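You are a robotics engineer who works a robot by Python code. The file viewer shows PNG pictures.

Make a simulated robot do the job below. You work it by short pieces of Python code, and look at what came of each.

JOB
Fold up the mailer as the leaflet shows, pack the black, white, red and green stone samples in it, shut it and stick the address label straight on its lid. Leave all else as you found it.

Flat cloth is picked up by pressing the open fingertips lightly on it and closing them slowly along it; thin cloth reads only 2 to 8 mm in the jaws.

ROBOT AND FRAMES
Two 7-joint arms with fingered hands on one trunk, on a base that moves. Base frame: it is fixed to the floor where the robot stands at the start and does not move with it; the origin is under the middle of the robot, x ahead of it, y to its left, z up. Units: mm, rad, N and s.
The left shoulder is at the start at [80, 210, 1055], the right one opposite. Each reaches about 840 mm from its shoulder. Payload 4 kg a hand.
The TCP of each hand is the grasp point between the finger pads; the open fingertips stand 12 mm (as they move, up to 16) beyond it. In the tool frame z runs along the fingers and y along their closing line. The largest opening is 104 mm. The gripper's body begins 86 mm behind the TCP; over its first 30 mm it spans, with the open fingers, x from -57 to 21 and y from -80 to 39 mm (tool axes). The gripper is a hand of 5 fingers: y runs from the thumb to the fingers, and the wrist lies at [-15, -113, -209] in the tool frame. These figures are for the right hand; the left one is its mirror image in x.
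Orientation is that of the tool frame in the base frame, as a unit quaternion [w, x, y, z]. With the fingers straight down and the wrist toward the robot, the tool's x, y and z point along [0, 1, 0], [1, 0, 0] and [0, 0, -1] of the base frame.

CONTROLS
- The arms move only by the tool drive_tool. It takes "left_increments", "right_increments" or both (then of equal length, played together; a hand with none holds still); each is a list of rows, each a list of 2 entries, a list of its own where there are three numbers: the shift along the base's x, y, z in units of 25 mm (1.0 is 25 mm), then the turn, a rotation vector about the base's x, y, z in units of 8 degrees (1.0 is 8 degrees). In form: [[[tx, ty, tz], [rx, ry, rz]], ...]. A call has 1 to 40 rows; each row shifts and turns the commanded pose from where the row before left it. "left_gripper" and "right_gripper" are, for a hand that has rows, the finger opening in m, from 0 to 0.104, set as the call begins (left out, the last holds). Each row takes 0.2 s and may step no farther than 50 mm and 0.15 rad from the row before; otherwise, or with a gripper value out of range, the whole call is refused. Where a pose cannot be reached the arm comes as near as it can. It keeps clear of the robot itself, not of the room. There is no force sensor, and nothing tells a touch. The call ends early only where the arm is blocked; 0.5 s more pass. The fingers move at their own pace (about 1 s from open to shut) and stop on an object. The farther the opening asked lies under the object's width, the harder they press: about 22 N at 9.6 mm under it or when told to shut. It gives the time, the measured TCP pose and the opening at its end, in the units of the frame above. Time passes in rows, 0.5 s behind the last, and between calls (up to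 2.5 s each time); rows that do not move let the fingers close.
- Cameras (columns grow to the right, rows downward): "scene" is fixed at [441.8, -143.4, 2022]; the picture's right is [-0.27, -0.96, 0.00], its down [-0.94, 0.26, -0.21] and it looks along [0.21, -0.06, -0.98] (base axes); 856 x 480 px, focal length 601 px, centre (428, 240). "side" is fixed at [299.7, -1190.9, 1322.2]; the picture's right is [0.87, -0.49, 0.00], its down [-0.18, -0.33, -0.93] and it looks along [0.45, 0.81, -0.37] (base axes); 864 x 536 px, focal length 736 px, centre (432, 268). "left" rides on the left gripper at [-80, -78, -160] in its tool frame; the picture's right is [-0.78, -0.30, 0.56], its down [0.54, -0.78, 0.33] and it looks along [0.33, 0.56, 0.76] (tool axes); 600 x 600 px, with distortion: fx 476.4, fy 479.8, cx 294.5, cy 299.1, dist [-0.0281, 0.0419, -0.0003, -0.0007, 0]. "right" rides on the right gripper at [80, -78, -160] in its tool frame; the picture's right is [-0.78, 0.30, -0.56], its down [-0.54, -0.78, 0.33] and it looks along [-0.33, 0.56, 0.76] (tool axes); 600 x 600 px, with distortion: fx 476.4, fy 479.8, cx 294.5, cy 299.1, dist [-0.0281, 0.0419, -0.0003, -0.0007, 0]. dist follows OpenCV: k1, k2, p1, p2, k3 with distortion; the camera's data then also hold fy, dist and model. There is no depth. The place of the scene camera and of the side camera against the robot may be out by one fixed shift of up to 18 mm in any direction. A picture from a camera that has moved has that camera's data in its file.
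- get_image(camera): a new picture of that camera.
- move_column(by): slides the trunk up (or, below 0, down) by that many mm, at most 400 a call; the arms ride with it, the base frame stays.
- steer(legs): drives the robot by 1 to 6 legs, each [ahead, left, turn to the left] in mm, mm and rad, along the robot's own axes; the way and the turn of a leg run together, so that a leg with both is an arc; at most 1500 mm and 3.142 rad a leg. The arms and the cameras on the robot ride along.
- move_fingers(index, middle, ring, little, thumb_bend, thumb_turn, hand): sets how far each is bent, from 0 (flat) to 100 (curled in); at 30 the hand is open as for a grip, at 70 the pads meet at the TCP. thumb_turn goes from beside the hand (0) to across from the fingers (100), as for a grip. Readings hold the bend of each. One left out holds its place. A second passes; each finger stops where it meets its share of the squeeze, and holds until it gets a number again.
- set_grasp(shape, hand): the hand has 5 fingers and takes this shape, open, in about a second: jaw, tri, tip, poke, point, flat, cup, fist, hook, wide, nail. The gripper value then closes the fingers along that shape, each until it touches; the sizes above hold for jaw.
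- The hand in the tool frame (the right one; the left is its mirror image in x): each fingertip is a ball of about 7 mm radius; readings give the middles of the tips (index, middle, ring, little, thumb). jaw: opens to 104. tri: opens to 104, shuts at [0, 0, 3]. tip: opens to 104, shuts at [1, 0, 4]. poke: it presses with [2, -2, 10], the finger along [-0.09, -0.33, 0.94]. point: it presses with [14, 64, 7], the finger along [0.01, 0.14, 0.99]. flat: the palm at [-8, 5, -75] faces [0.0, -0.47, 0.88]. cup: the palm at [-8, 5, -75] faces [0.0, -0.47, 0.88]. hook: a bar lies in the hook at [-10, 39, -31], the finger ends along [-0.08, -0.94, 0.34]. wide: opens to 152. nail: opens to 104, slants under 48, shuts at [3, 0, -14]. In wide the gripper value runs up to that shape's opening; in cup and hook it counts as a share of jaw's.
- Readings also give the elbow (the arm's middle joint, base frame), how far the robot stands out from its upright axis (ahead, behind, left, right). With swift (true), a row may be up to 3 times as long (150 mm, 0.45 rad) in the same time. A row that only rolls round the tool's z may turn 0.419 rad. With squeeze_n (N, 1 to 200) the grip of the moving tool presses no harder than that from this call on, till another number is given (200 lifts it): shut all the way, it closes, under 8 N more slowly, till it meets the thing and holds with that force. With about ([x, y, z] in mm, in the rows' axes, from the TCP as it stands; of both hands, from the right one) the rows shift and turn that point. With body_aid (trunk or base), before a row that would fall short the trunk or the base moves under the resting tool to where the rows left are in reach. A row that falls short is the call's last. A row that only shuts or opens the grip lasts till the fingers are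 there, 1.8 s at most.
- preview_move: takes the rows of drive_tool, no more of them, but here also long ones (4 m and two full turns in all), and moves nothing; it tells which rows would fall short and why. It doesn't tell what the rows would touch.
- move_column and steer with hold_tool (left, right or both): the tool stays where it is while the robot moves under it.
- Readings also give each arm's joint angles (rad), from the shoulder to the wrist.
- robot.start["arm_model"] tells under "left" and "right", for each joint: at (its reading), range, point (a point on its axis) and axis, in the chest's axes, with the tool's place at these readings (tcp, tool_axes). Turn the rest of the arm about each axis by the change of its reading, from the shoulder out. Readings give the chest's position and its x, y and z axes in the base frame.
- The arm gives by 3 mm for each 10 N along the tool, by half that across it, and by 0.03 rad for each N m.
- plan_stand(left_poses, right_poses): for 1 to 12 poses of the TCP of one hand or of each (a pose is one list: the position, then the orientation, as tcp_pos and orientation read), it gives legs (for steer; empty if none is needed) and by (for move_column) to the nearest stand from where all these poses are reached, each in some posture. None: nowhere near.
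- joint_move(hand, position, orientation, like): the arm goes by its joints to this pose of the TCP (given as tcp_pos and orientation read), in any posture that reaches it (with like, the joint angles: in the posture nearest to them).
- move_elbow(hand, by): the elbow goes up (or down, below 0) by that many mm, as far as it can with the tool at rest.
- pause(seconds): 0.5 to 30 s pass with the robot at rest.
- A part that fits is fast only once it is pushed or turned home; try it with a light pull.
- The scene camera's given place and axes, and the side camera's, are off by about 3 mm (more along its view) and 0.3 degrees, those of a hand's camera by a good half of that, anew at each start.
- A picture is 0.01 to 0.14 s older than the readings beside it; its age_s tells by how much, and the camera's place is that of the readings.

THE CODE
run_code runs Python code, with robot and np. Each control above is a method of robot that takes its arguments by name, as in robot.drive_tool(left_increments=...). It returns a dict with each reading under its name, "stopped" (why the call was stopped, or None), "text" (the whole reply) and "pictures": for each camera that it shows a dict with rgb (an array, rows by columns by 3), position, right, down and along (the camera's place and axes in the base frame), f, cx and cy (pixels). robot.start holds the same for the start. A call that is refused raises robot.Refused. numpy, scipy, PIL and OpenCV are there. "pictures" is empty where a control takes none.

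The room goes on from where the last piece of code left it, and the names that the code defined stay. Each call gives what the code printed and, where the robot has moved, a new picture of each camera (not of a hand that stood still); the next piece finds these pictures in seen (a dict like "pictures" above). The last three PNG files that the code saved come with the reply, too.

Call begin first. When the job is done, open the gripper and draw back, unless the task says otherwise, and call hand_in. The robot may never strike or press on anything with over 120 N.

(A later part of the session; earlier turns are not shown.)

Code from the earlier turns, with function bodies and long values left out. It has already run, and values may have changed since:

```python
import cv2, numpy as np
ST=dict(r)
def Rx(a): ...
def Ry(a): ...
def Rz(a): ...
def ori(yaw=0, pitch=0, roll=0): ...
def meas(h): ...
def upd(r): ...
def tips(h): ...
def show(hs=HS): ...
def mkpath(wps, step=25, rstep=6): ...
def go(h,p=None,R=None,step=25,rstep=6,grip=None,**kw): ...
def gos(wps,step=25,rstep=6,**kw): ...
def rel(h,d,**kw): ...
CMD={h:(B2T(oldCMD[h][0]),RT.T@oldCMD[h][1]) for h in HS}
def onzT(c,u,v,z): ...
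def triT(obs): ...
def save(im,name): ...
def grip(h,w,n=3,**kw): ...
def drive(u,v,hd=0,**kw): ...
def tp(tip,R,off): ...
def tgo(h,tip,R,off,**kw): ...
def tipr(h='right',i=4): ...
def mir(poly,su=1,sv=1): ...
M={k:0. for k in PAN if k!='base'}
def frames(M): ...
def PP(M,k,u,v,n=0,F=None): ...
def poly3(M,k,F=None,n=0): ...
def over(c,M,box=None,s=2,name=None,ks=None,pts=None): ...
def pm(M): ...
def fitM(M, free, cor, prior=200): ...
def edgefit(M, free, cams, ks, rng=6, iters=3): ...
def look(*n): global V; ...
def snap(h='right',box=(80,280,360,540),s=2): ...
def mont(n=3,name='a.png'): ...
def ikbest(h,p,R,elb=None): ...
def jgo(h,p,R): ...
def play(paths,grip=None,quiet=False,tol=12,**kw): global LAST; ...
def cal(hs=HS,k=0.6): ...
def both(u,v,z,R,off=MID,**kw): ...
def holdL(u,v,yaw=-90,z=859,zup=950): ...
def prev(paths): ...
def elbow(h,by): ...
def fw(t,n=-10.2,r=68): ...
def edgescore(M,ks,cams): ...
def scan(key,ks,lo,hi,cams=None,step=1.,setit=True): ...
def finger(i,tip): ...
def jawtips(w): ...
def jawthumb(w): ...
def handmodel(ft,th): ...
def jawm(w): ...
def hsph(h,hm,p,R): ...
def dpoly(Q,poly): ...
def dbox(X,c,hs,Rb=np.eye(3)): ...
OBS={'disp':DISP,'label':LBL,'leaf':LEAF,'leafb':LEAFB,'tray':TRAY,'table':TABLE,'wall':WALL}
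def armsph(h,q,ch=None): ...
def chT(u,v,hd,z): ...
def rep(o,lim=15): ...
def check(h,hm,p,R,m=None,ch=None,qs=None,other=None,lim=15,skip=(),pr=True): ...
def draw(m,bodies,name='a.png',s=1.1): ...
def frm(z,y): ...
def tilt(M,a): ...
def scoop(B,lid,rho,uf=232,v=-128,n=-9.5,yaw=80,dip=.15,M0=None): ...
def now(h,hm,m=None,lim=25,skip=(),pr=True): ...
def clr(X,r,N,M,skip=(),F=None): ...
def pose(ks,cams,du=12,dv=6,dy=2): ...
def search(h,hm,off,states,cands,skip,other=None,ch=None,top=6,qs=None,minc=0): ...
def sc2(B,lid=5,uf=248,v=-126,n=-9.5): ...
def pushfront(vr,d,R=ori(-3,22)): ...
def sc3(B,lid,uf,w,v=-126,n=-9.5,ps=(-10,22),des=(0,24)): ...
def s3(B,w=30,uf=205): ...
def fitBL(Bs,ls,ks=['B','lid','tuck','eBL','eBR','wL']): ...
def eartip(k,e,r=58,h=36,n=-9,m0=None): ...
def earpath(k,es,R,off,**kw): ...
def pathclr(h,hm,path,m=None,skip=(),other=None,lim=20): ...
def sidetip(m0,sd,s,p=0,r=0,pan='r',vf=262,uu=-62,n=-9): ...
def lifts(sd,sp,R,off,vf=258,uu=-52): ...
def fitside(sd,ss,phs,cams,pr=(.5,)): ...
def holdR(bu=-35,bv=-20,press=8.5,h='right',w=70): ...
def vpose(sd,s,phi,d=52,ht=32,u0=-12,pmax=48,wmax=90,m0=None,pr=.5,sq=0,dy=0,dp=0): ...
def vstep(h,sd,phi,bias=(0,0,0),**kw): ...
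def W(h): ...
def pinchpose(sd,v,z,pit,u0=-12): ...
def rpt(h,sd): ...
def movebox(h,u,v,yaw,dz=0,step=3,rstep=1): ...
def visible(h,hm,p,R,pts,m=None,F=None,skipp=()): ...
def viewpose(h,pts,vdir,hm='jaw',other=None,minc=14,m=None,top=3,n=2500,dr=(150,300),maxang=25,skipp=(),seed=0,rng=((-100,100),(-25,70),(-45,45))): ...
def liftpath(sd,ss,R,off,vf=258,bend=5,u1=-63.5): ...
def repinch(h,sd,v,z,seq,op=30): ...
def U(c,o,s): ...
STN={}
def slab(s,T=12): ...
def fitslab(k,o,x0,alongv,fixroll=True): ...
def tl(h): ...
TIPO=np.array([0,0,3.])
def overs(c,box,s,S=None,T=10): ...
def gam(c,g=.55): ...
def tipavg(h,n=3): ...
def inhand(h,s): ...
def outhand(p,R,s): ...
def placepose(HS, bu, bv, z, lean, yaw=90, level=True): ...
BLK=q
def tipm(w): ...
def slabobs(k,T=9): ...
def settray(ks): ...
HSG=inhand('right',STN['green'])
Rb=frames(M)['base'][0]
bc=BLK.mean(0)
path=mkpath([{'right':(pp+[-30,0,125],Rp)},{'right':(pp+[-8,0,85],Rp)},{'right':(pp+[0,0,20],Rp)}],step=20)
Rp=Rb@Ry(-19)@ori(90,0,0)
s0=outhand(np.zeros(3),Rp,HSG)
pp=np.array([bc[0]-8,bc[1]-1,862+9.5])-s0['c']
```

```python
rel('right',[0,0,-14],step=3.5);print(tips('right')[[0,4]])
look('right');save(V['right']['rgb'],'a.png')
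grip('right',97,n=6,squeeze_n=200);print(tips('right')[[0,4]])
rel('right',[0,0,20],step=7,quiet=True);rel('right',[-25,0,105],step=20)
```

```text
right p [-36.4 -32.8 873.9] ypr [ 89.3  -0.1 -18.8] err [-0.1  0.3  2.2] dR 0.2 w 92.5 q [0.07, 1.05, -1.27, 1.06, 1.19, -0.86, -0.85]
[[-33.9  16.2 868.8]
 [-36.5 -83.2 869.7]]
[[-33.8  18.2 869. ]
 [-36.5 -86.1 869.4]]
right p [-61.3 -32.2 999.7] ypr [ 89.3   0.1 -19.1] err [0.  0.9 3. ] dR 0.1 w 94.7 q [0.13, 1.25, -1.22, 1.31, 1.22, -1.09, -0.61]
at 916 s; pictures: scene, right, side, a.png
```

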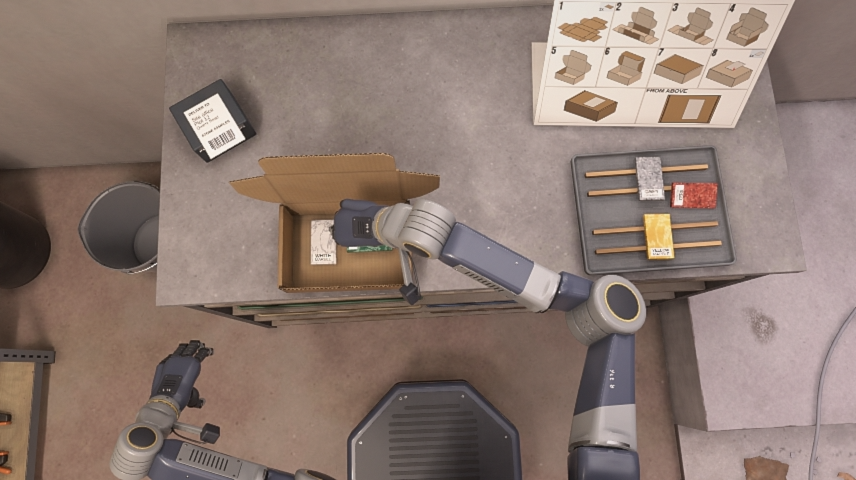

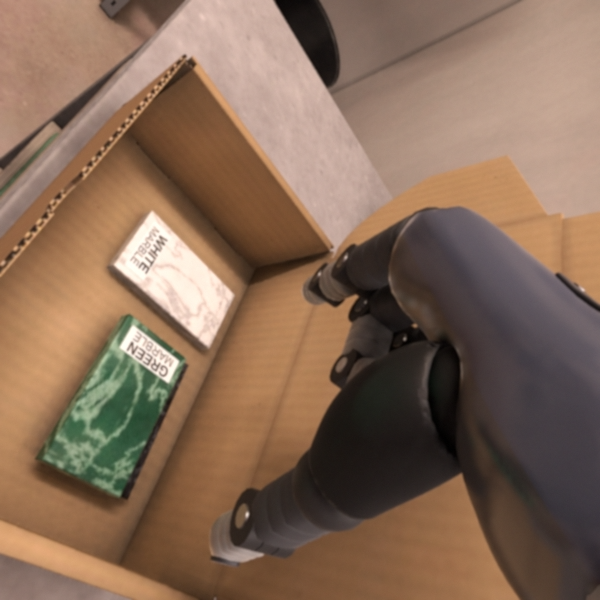

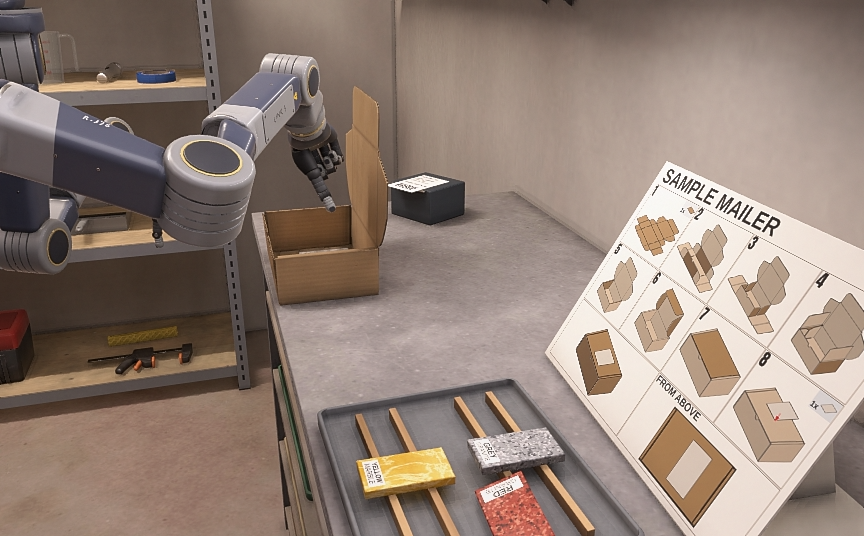

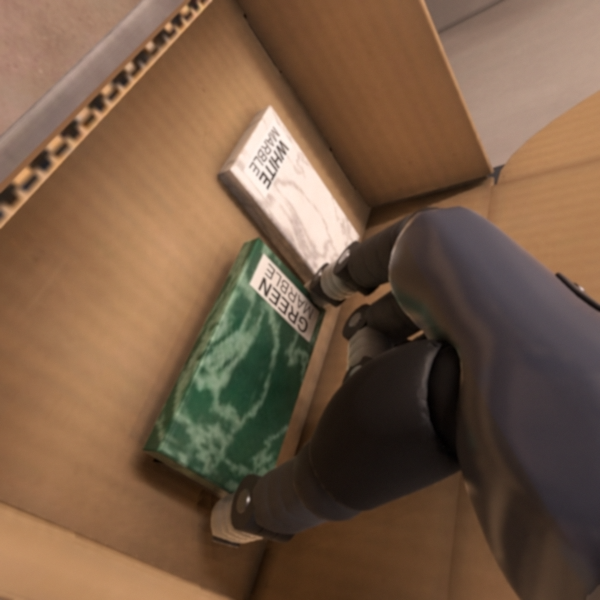

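```python
settray(['yellow','grey','red'])
go('right',[-130,-110,1010],Ry(-30)@ori(90,0,0),grip=94,quiet=True)
drive(-545,-530)
r_=STN['red'];Rr=Rz(-4)@Ry(-35)@ori(90,0,0);tr=r_['c']+r_['R']@[8,0,-7]+[0,-1.8,0];print(tr)
check('right',tipm(94),tp(tr,Rr,TIPO),Rr,lim=14)
tgo('right',tr+[-20,0,100],Rr,TIPO,quiet=True);cal('right')
look('right');A1=V['right']
tgo('right',tr+[0,0,32],Rr,TIPO);print(tips('right')[[0,4]])
look('right','scene','side');A2=V['right']
save(overs(A1,(0,150,450,600),2,{k:STN[k] for k in ('red','grey')},T=9),'a.png')
save(overs(A2,(0,150,450,600),2,{k:STN[k] for k in ('red','grey')},T=9),'b.png')
```

```text
base (array([-546.5, -522.2]), np.float64(-0.23777571336502792))
[  12.3 -692.   872.6]
right [  11. -692.  875.] ik 0 [1.0, 0.7, -1.2, 1.5, 1.1, -1.0, -1.5] trrail2/f0d:-7 trR/td:-6 s_red/td:0 s_grey/f0m:0 trfloor/td:8
right p [  10.1 -691.8  905.3] ypr [ 85.7   0.3 -34.8] err [-0.5  0.1 -1.8] dR 0.3 w 93.9 q [1.04, 0.92, -1.45, 1.59, 1.29, -0.89, -1.36]
[[  16.2 -639.1  902.6]
 [   7.6 -747.1  903.6]]
at 924 s; pictures: scene, right, left, side, a.png, b.png
```

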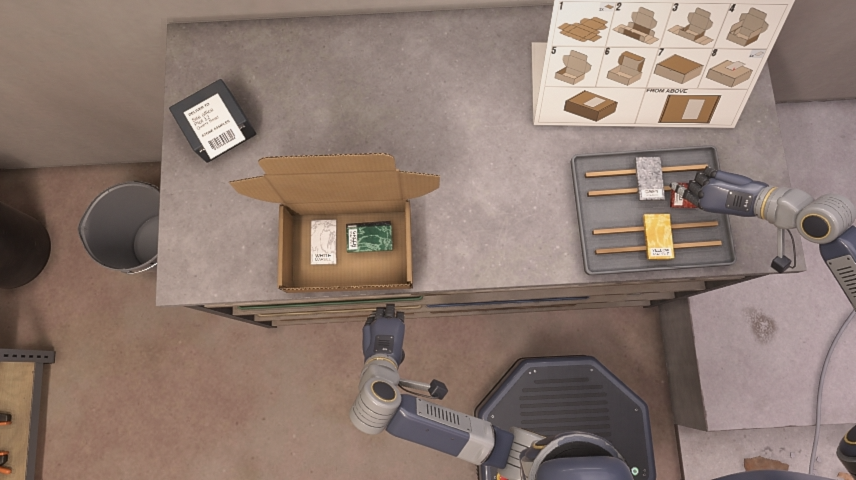

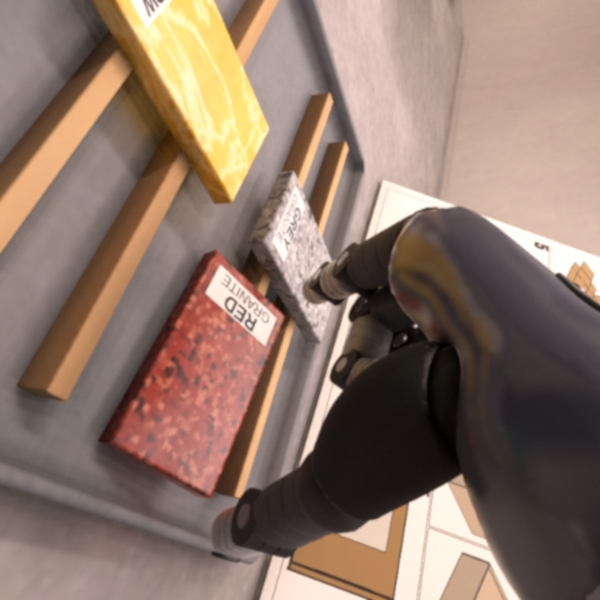

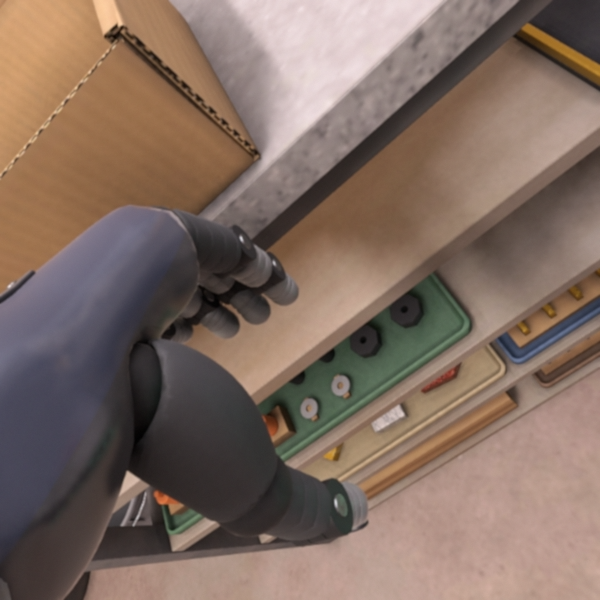

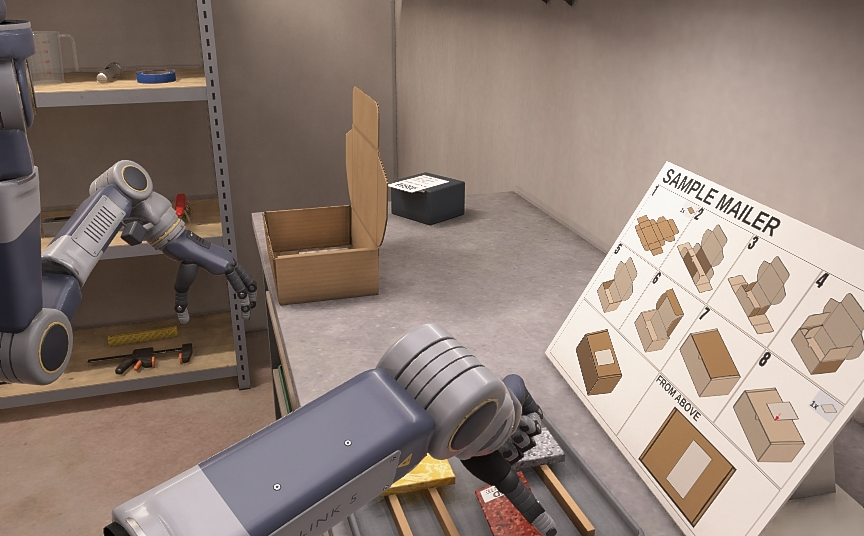

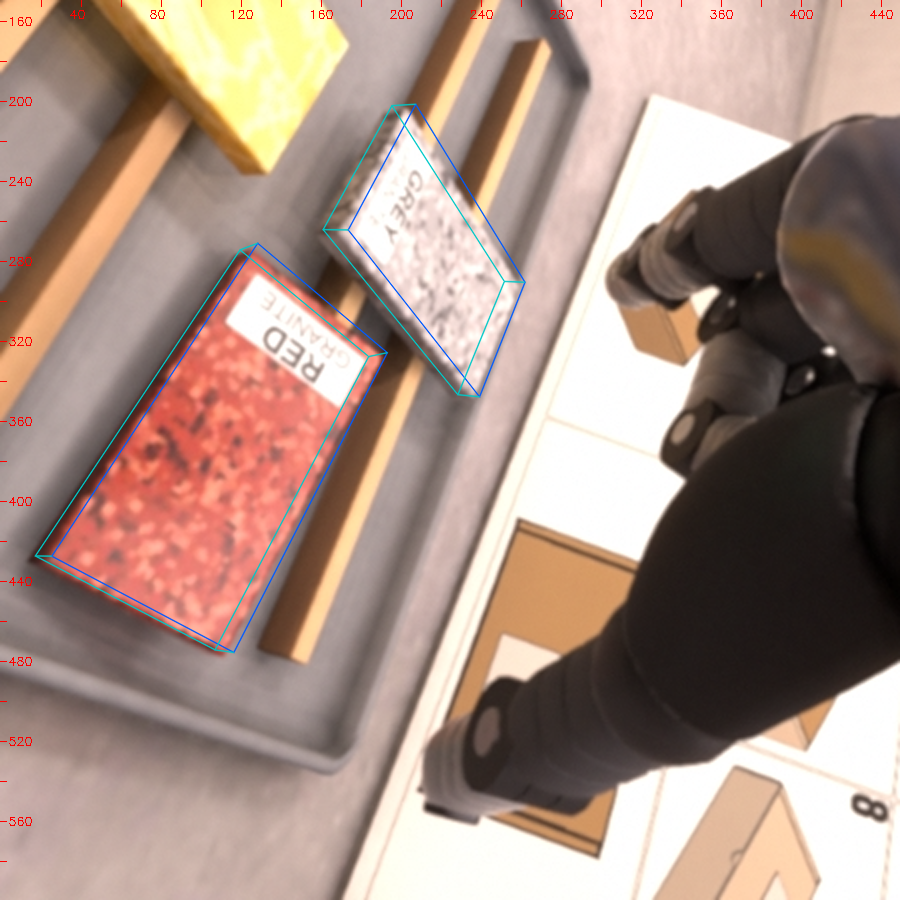

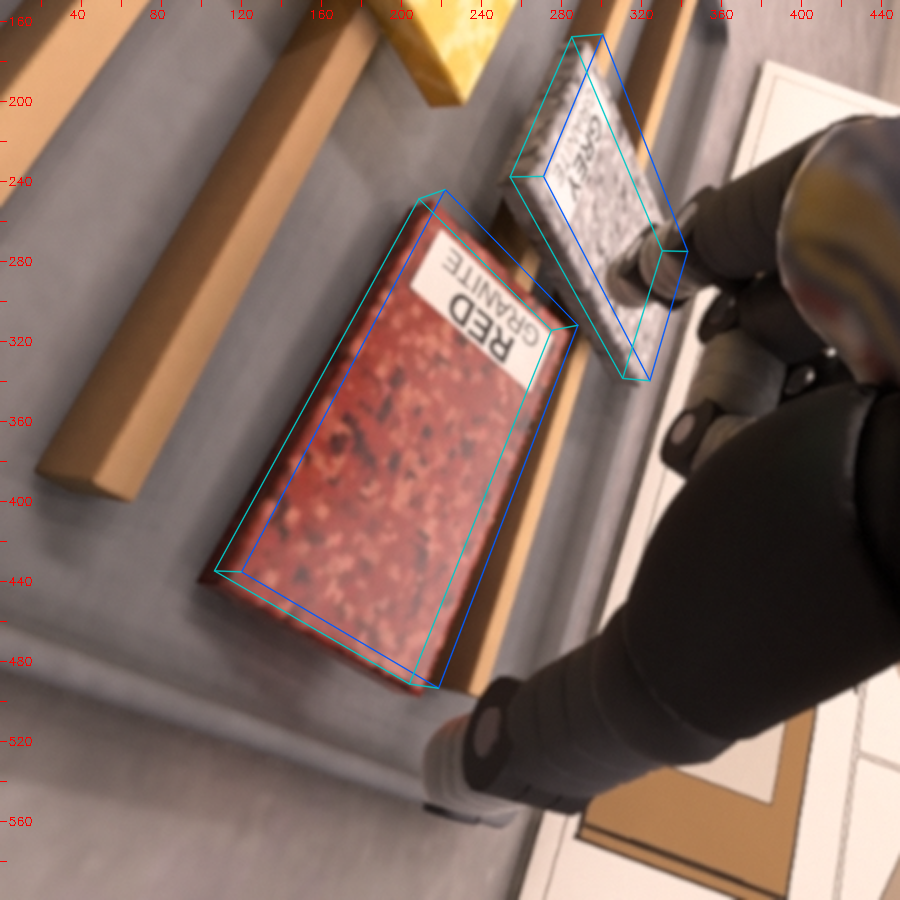

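```python
def Z2(x,y): return (x/2-.25,150+y/2-.25)
for n,a,b in [('FL',(252,250),(432,203)),('BL',(383,360),(571,332)),('BR',(231,654),(424,692)),('FR',(47,562),(222,580)),('FRbot',(33,562),(197,580)),('rail60',(309,662),(490,697)),('yel',(268,174),(464,105))]:
    print(n,triT([(A1,*Z2(*a)),(A2,*Z2(*b))]))
for z in (865,868,871):
    print(z,[onzT(A1,*Z2(*p),z).round(1) for p in [(20,672),(200,724),(20,684),(200,737)]],[onzT(A2,*Z2(*p),z).round(1) for p in [(20,630),(350,766),(20,650),(350,788)]])
save(np.hstack([gam(A1)[440:580,0:220] if False else cv2.resize(A1['rgb'][420:580,0:240],None,fx=3,fy=3,interpolation=cv2.INTER_CUBIC),cv2.resize(A2['rgb'][420:580,0:240],None,fx=3,fy=3,interpolation=cv2.INTER_CUBIC)]),'a.png')
```

```text
FL (array([ -11.9, -641.2,  861.6]), [0.4, 0.4])
BL (array([  31.7, -647.5,  882.3]), [0.3, 0.3])
BR (array([  31.5, -736. ,  876.3]), [0.4, 0.4])
FR (array([ -15.3, -732.7,  857. ]), [0.2, 0.2])
FRbot (array([ -11. , -732.7,  846.8]), [0.3, 0.3])
rail60 (array([  66.8, -728.8,  872.3]), [0.5, 0.5])
yel (array([ -30.7, -630.4,  875.8]), [0.1, 0.1])
865 [array([ -13.2, -754.7,  865. ]), array([  44.1, -752.1,  865. ]), array([ -11.7, -756.8,  865. ]), array([  46.2, -754.9,  865. ])] [array([ -53.8, -752.6,  865. ]), array([  32.2, -753.3,  865. ]), array([ -52.2, -754.8,  865. ]), array([  35. , -756.9,  865. ])]
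868 [array([ -15.6, -754.8,  868. ]), array([  40.9, -752.2,  868. ]), array([ -14.1, -756.8,  868. ]), array([  42.9, -754.9,  868. ])] [array([ -56.1, -752.8,  868. ]), array([  27.8, -753.4,  868. ]), array([ -54.5, -754.9,  868. ]), array([  30.6, -757. ,  868. ])]
871 [array([ -18. , -754.9,  871. ]), array([  37.6, -752.3,  871. ]), array([ -16.5, -756.9,  871. ]), array([  39.6, -755. ,  871. ])] [array([ -58.4, -752.9,  871. ]), array([  23.5, -753.6,  871. ]), array([ -56.9, -755. ,  871. ]), array([  26.1, -757.1,  871. ])]
at 924 s; pictures: a.png
```

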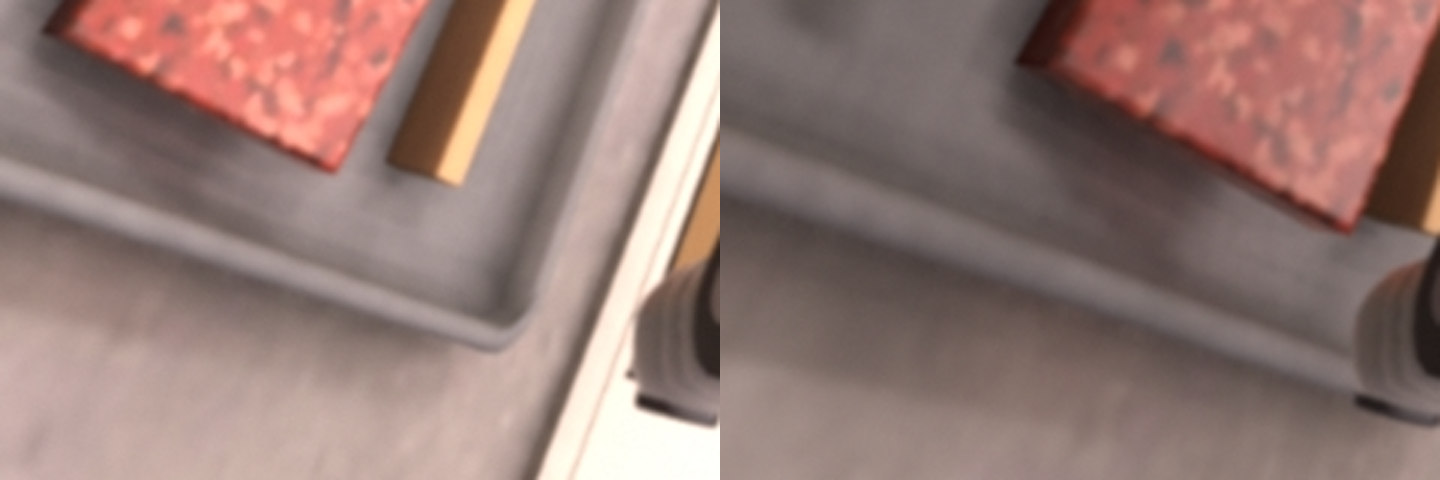

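```python
OBS['trR']=(np.array([-20,-755.5,860.]),np.array([120,3,10.]),np.eye(3))
Rr=Rz(-0.5)@Ry(-40)@ori(90,0,0);tr=np.array([5.5,-690.5,869.5])
check('right',tipm(94),tp(tr,Rr,TIPO),Rr,lim=10)
tgo('right',tr+[0,0,28],Rr,TIPO,quiet=True);cal('right');t=tips('right')[[0,4]]
rel('right',tr-t.mean(0)+[0,0,12],step=6,quiet=True);t=tips('right')[[0,4]];print(t)
look('right');save(over(V['right'],None,(150,200,400,600),2.2,pts=t),'a.png')
rel('right',tr-t.mean(0),step=3);t=tips('right')[[0,4]];print(t)
look('right');save(over(V['right'],None,(150,200,400,600),2.2,pts=t),'b.png')
```

```text
right [   4. -690.  872.] ik 0 [1.1, 0.6, -1.3, 1.6, 1.1, -1.0, -1.7] s_red/td:-1 s_grey/f0m:-1 trR/td:-1 trrail2/f0d:2 trfloor/td:5
[[   5.5 -635.5  882. ]
 [   3.7 -743.8  883.1]]
right p [   3.9 -688.3  873.2] ypr [ 90.2  -0.9 -40.4] err [-0.4  1.2  2. ] dR 0.9 w 96.1 q [1.12, 0.82, -1.54, 1.57, 1.29, -0.79, -1.58]
[[   6.9 -635.4  869.9]
 [   8.  -744.5  874.8]]
at 927 s; pictures: scene, right, side, a.png, b.png
```

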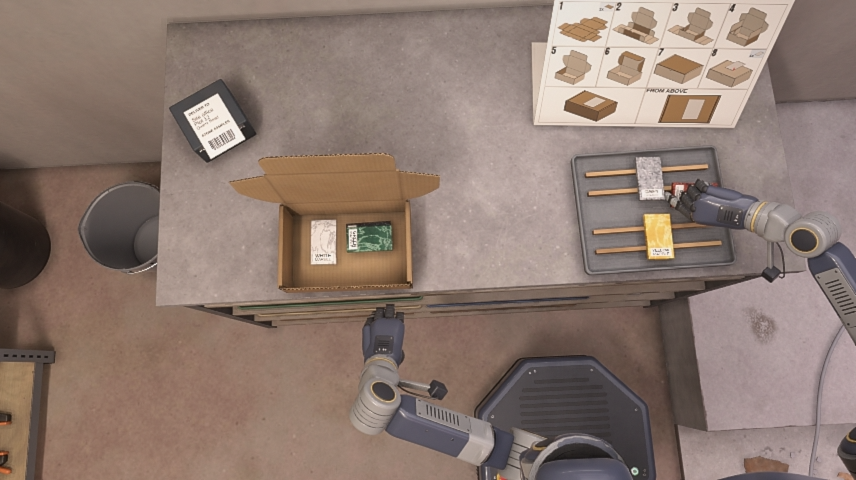

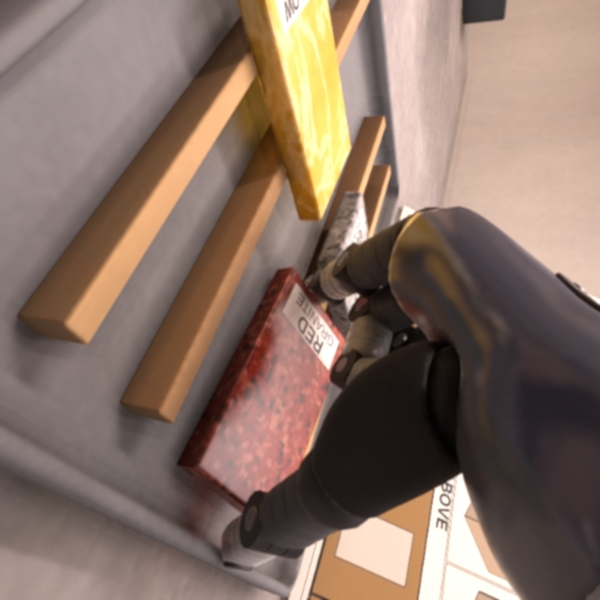

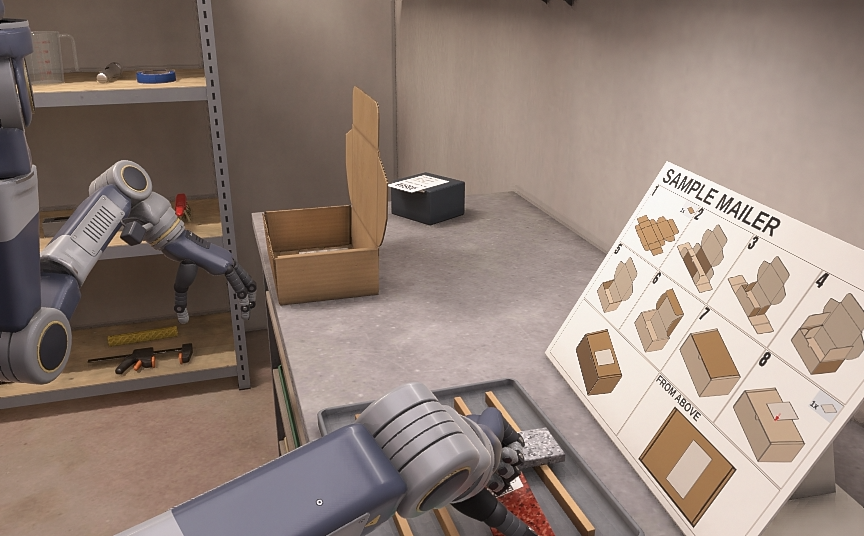

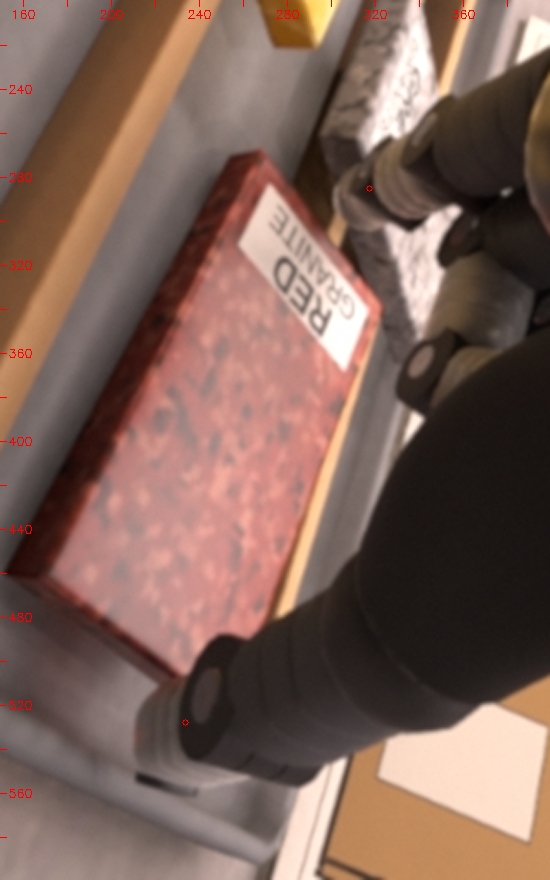

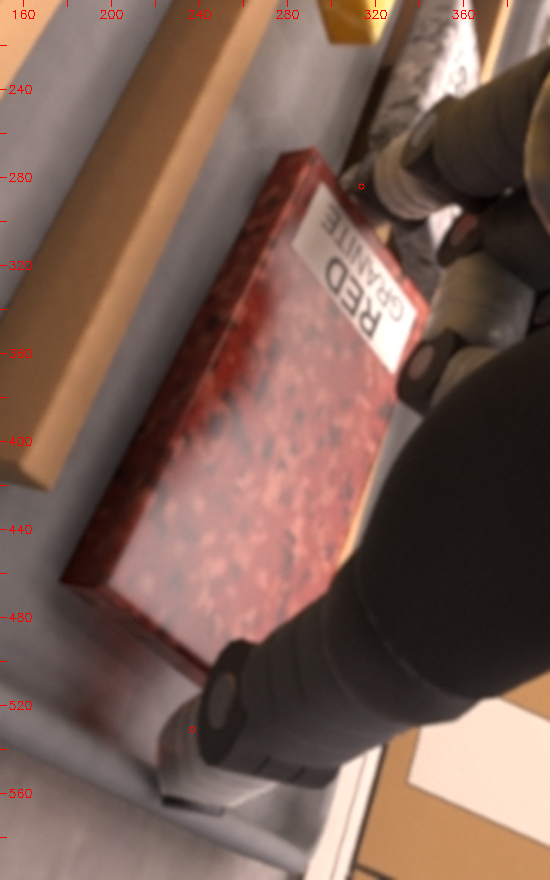

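```python
grip('right',87,n=4,squeeze_n=10);t=tips('right')[[0,4]];print(ST['right_grip_width'],t);show(['right'])
look('right');save(over(V['right'],None,(150,400,350,600),4,pts=t),'b.png')
```

```text
96.1 [[   7.6 -640.4  869.1]
 [   8.4 -743.7  874.4]]
right p [   3.4 -689.3  873.3] ypr [ 89.9  -0.8 -40.4] err [-0.9  0.2  2.1] dR 0.9 w 96.1 q [1.12, 0.82, -1.54, 1.57, 1.29, -0.79, -1.58]
at 929 s; pictures: scene, side, b.png
```

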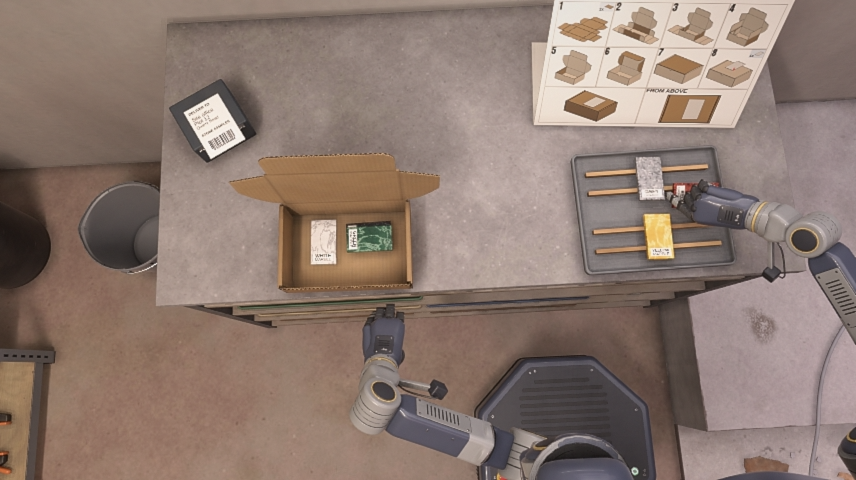

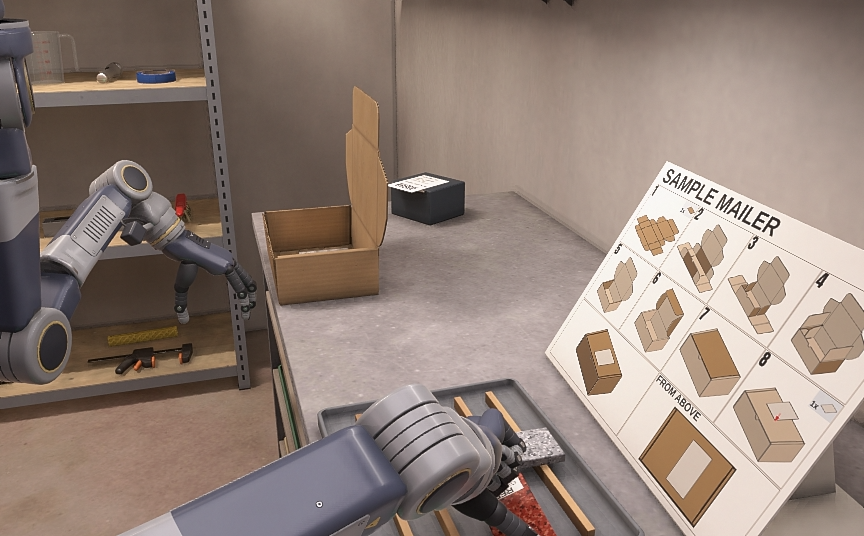

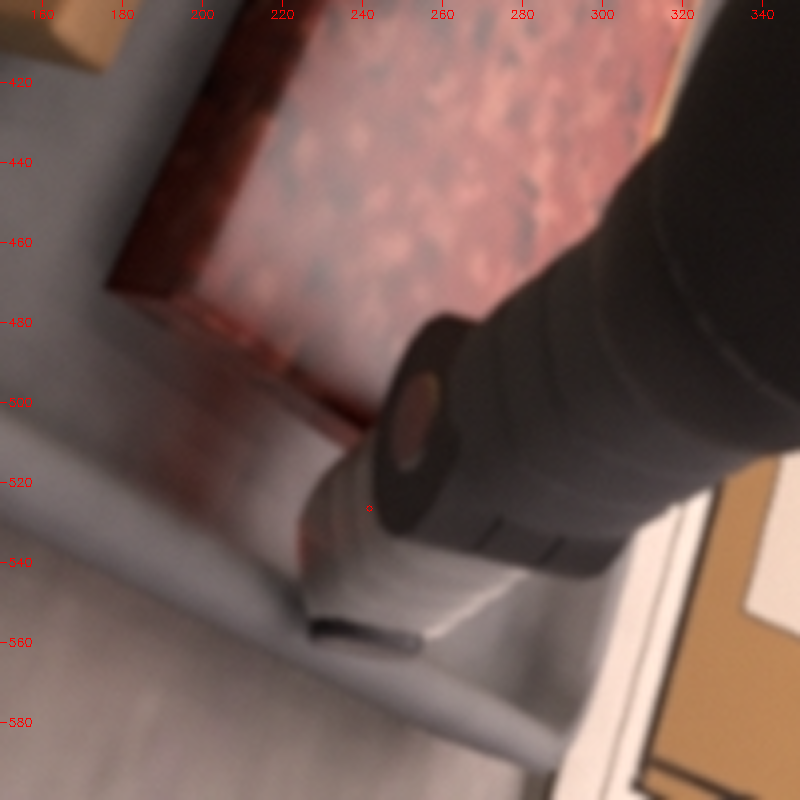

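```python
rel('right',[0,3.5,0],step=1.2);t=tips('right')[[0,4]];print(ST['right_grip_width'],t)
look('right');save(over(V['right'],None,(150,400,350,600),4,pts=t),'b.png')
```

```text
right p [   4.3 -688.9  874.3] ypr [ 89.9  -1.  -40.3] err [-0.1 -2.9  3.1] dR 0.9 w 91.5 q [1.12, 0.82, -1.54, 1.58, 1.27, -0.79, -1.56]
91.5 [[   8.4 -642.4  869.8]
 [   8.6 -743.7  877.3]]
at 930 s; pictures: scene, right, side, b.png
```

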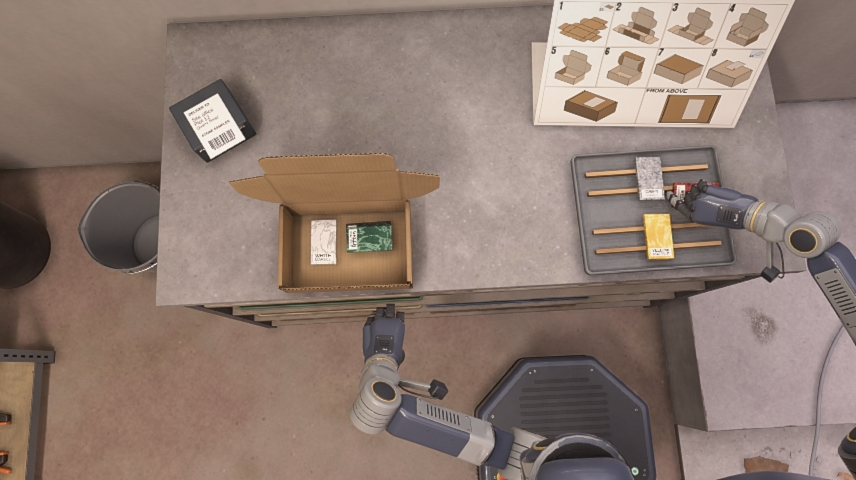

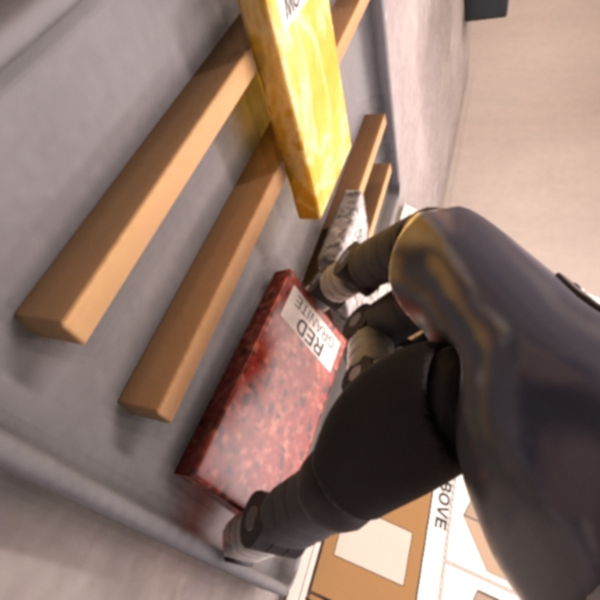

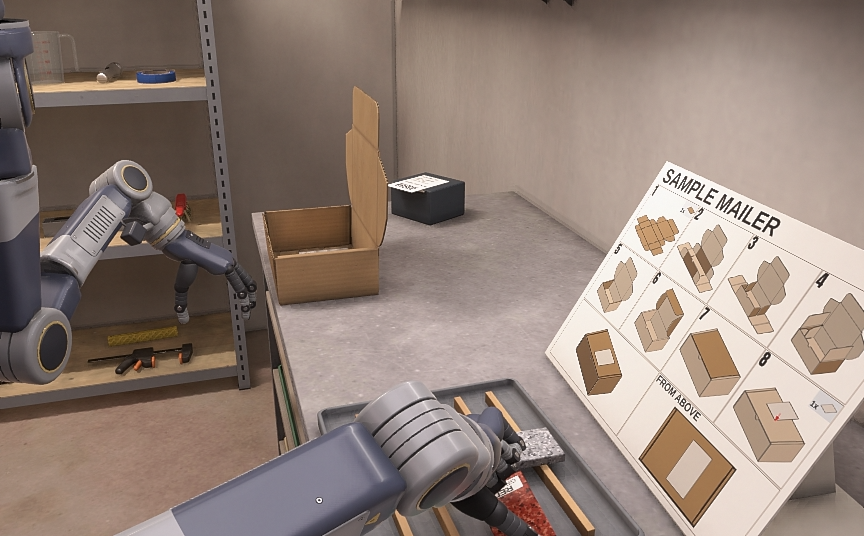

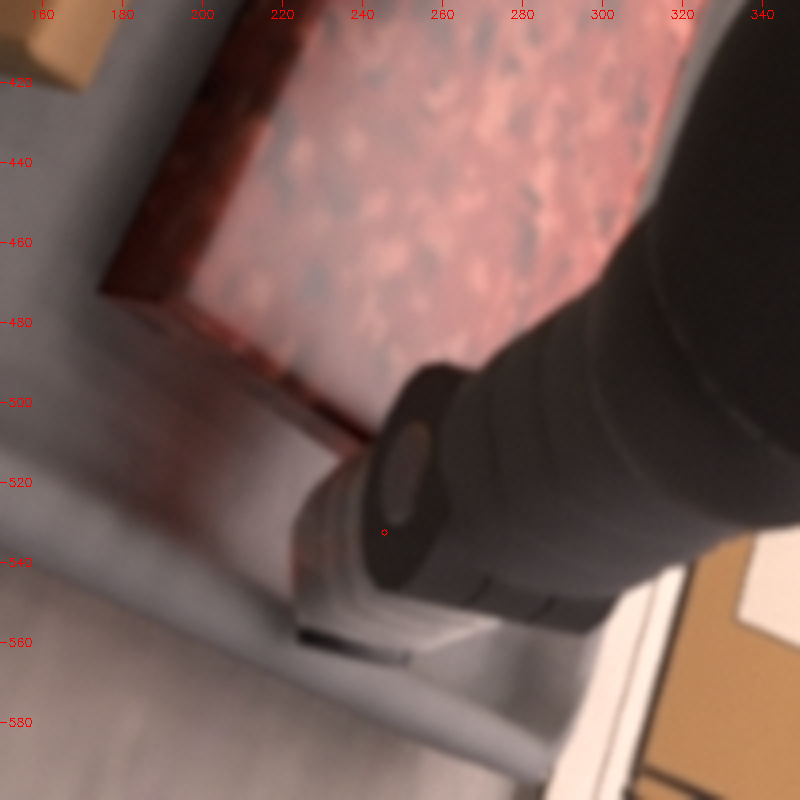

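```python
go('right',CMD['right'][0]+[0,-3.5,6],step=3,quiet=True,grip=94,squeeze_n=200);rel('right',[0,0,10],step=5,quiet=True);cal('right')
Rr=Rz(6.5)@Rx(-2)@Ry(-40)@ori(90,0,0);tr=np.array([12.5,-690.5,872.0])
tgo('right',tr+[0,0,14],Rr,TIPO,quiet=True,step=5,rstep=2);cal('right');t=tips('right')[[0,4]];print(t)
rel('right',tr-t.mean(0),step=3);t=tips('right')[[0,4]];print(t)
look('right');save(over(V['right'],None,(150,200,400,600),2.2,pts=t),'b.png')
```

```text
[[   7.6 -635.9  883.8]
 [  19.6 -743.   888.6]]
right p [  10.2 -689.7  875.1] ypr [ 98.3  -2.8 -40.2] err [0.4 0.9 1. ] dR 0.3 w 95.1 q [1.07, 0.87, -1.5, 1.51, 1.44, -0.86, -1.75]
[[   6.6 -635.3  869.6]
 [  20.1 -743.4  876.3]]
at 934 s; pictures: scene, right, side, b.png
```

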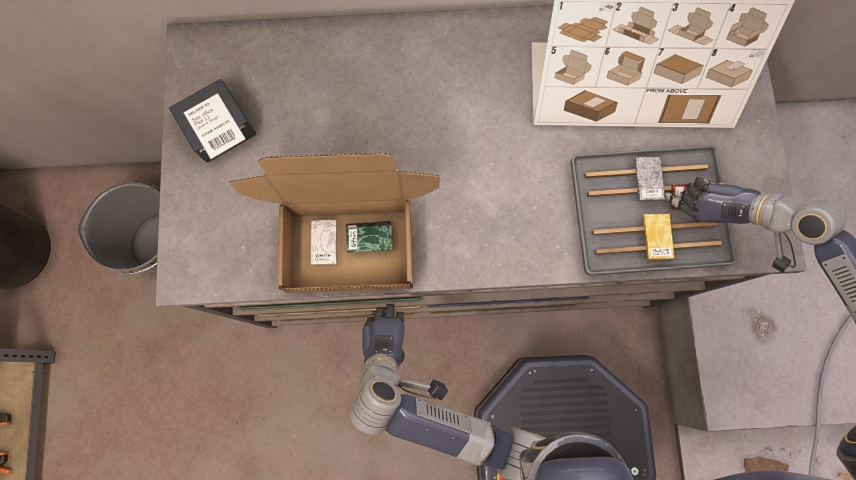

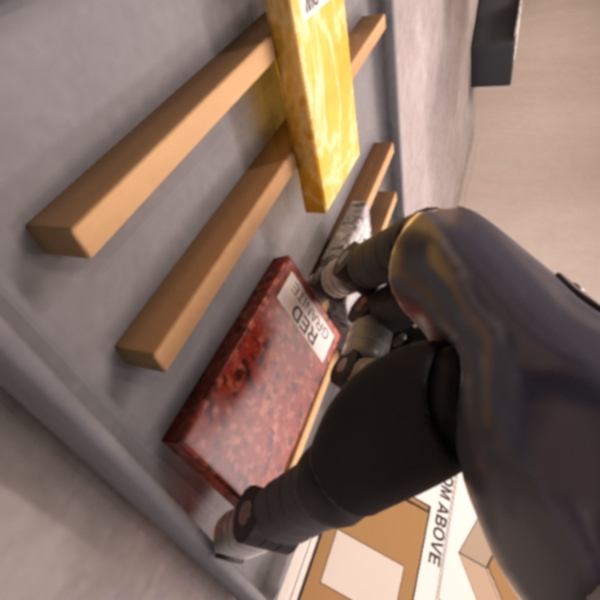

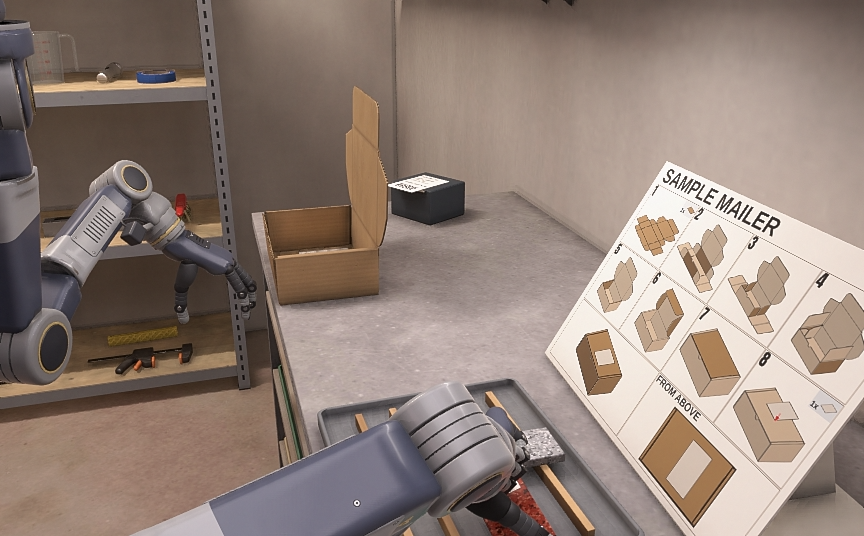

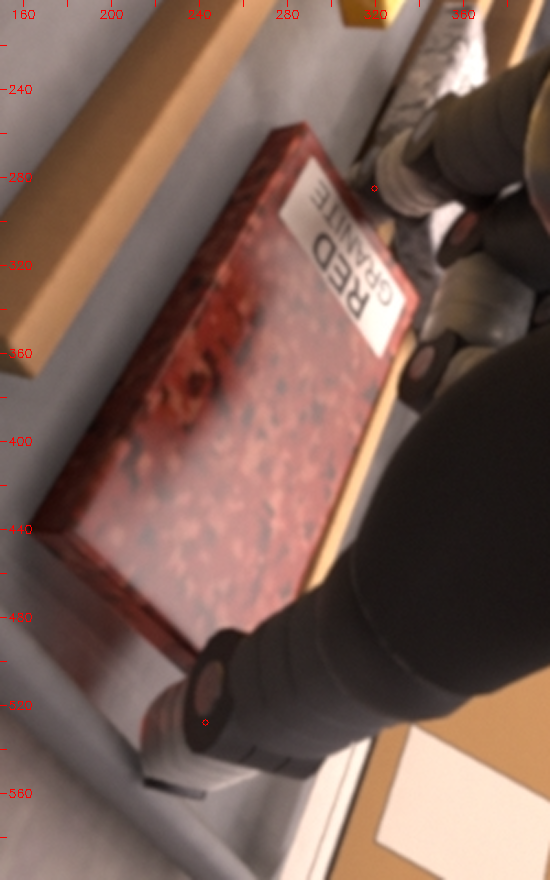

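```python
grip('right',72,n=7,squeeze_n=16);print(ST['right_grip_width'],tips('right')[[0,4]])
look('right');B1=V['right']
STN['red']['c']=np.array([2.6,-691,874.5]);HSR=inhand('right',STN['red'])
rel('right',[0,0,15],step=3);print(ST['right_grip_width'],tips('right')[[0,4]])
look('right');save(np.hstack([over(B1,None,(130,200,400,600),2.2),overs(V['right'],(130,200,400,600),2.2,{'r':outhand(*meas('right'),HSR)},T=9)]),'a.png')
```

```text
92.0 [[   6.2 -642.8  870.9]
 [  17.8 -742.1  876.4]]
right p [   8.6 -690.4  891. ] ypr [ 98.2  -2.5 -40.2] err [-1.3  0.1  1.9] dR 0.2 w 90.8 q [1.07, 0.9, -1.48, 1.53, 1.44, -0.89, -1.72]
90.8 [[   5.9 -642.3  886.4]
 [  16.1 -740.9  890.3]]
at 938 s; pictures: scene, right, side, a.png
```

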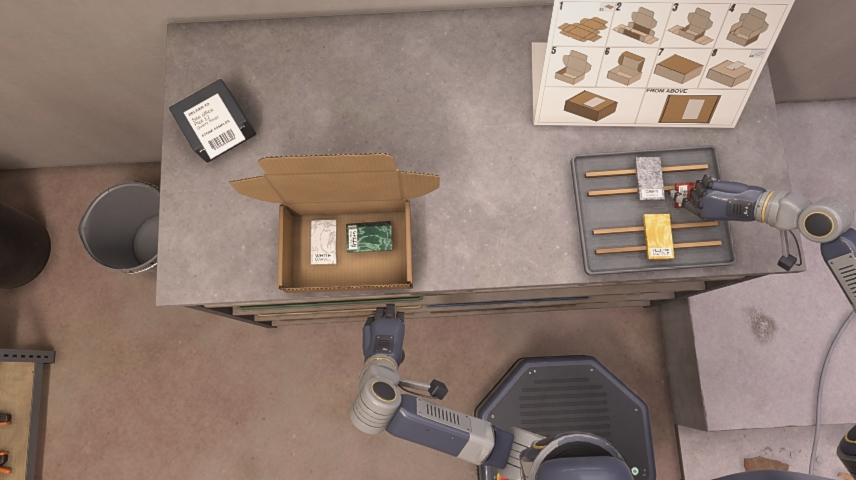

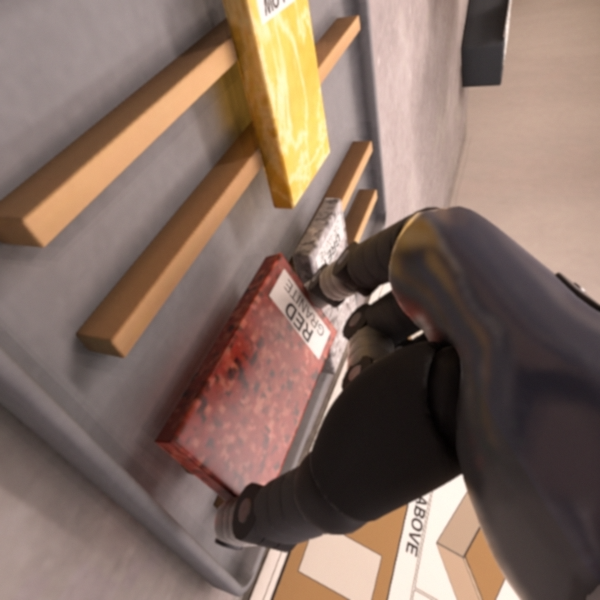

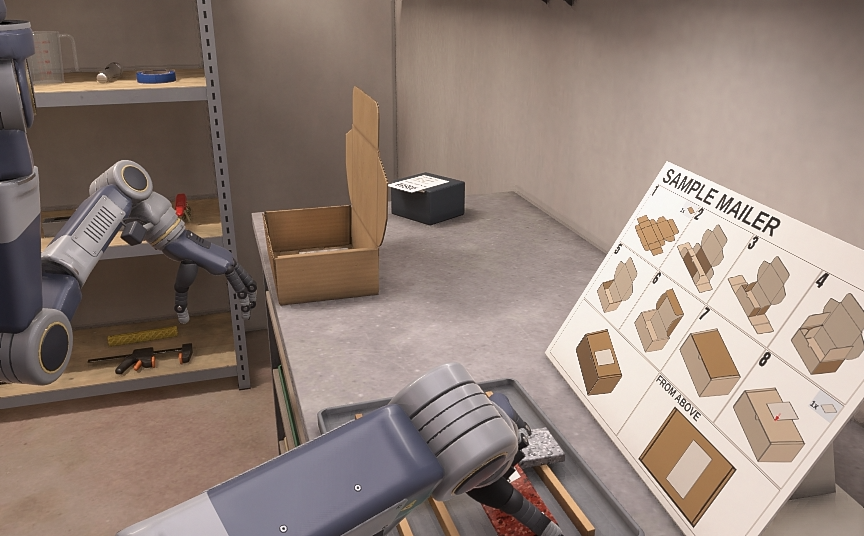

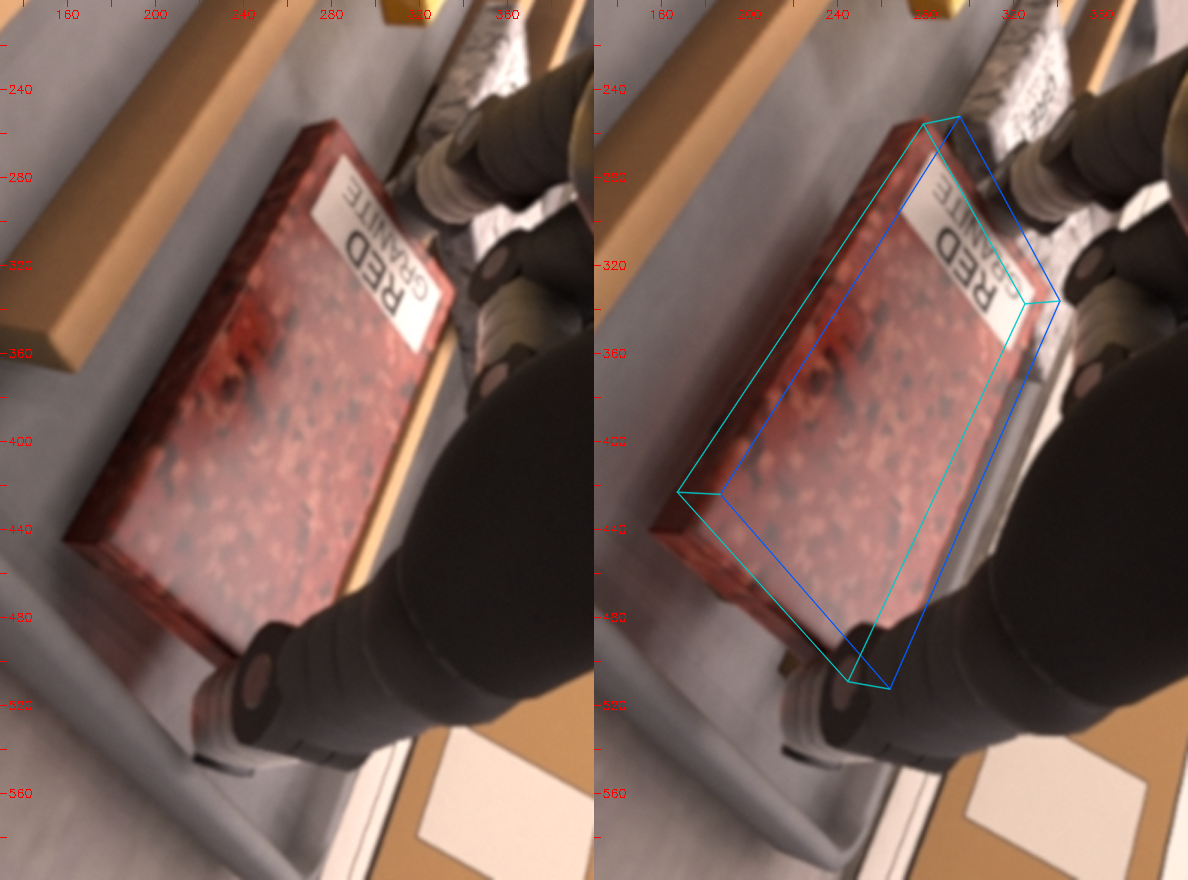

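```python
B2=V['right']
rel('right',[0,0,12],step=6);upd(robot.pause(seconds=4));print(ST['right_grip_width'],tips('right')[[0,4]])
look('right');save(np.hstack([over(B2,None,(130,200,400,600),2.2),over(V['right'],None,(130,200,400,600),2.2)]),'a.png')
```

```text
right p [   9.7 -691.3  901.3] ypr [ 98.2  -2.5 -40.2] err [-0.2 -0.8  0.2] dR 0.2 w 91.6 q [1.07, 0.92, -1.46, 1.55, 1.45, -0.9, -1.69]
91.5 [[   7.  -643.1  896.6]
 [  18.4 -743.   901. ]]
at 943 s; pictures: scene, right, side, a.png
```

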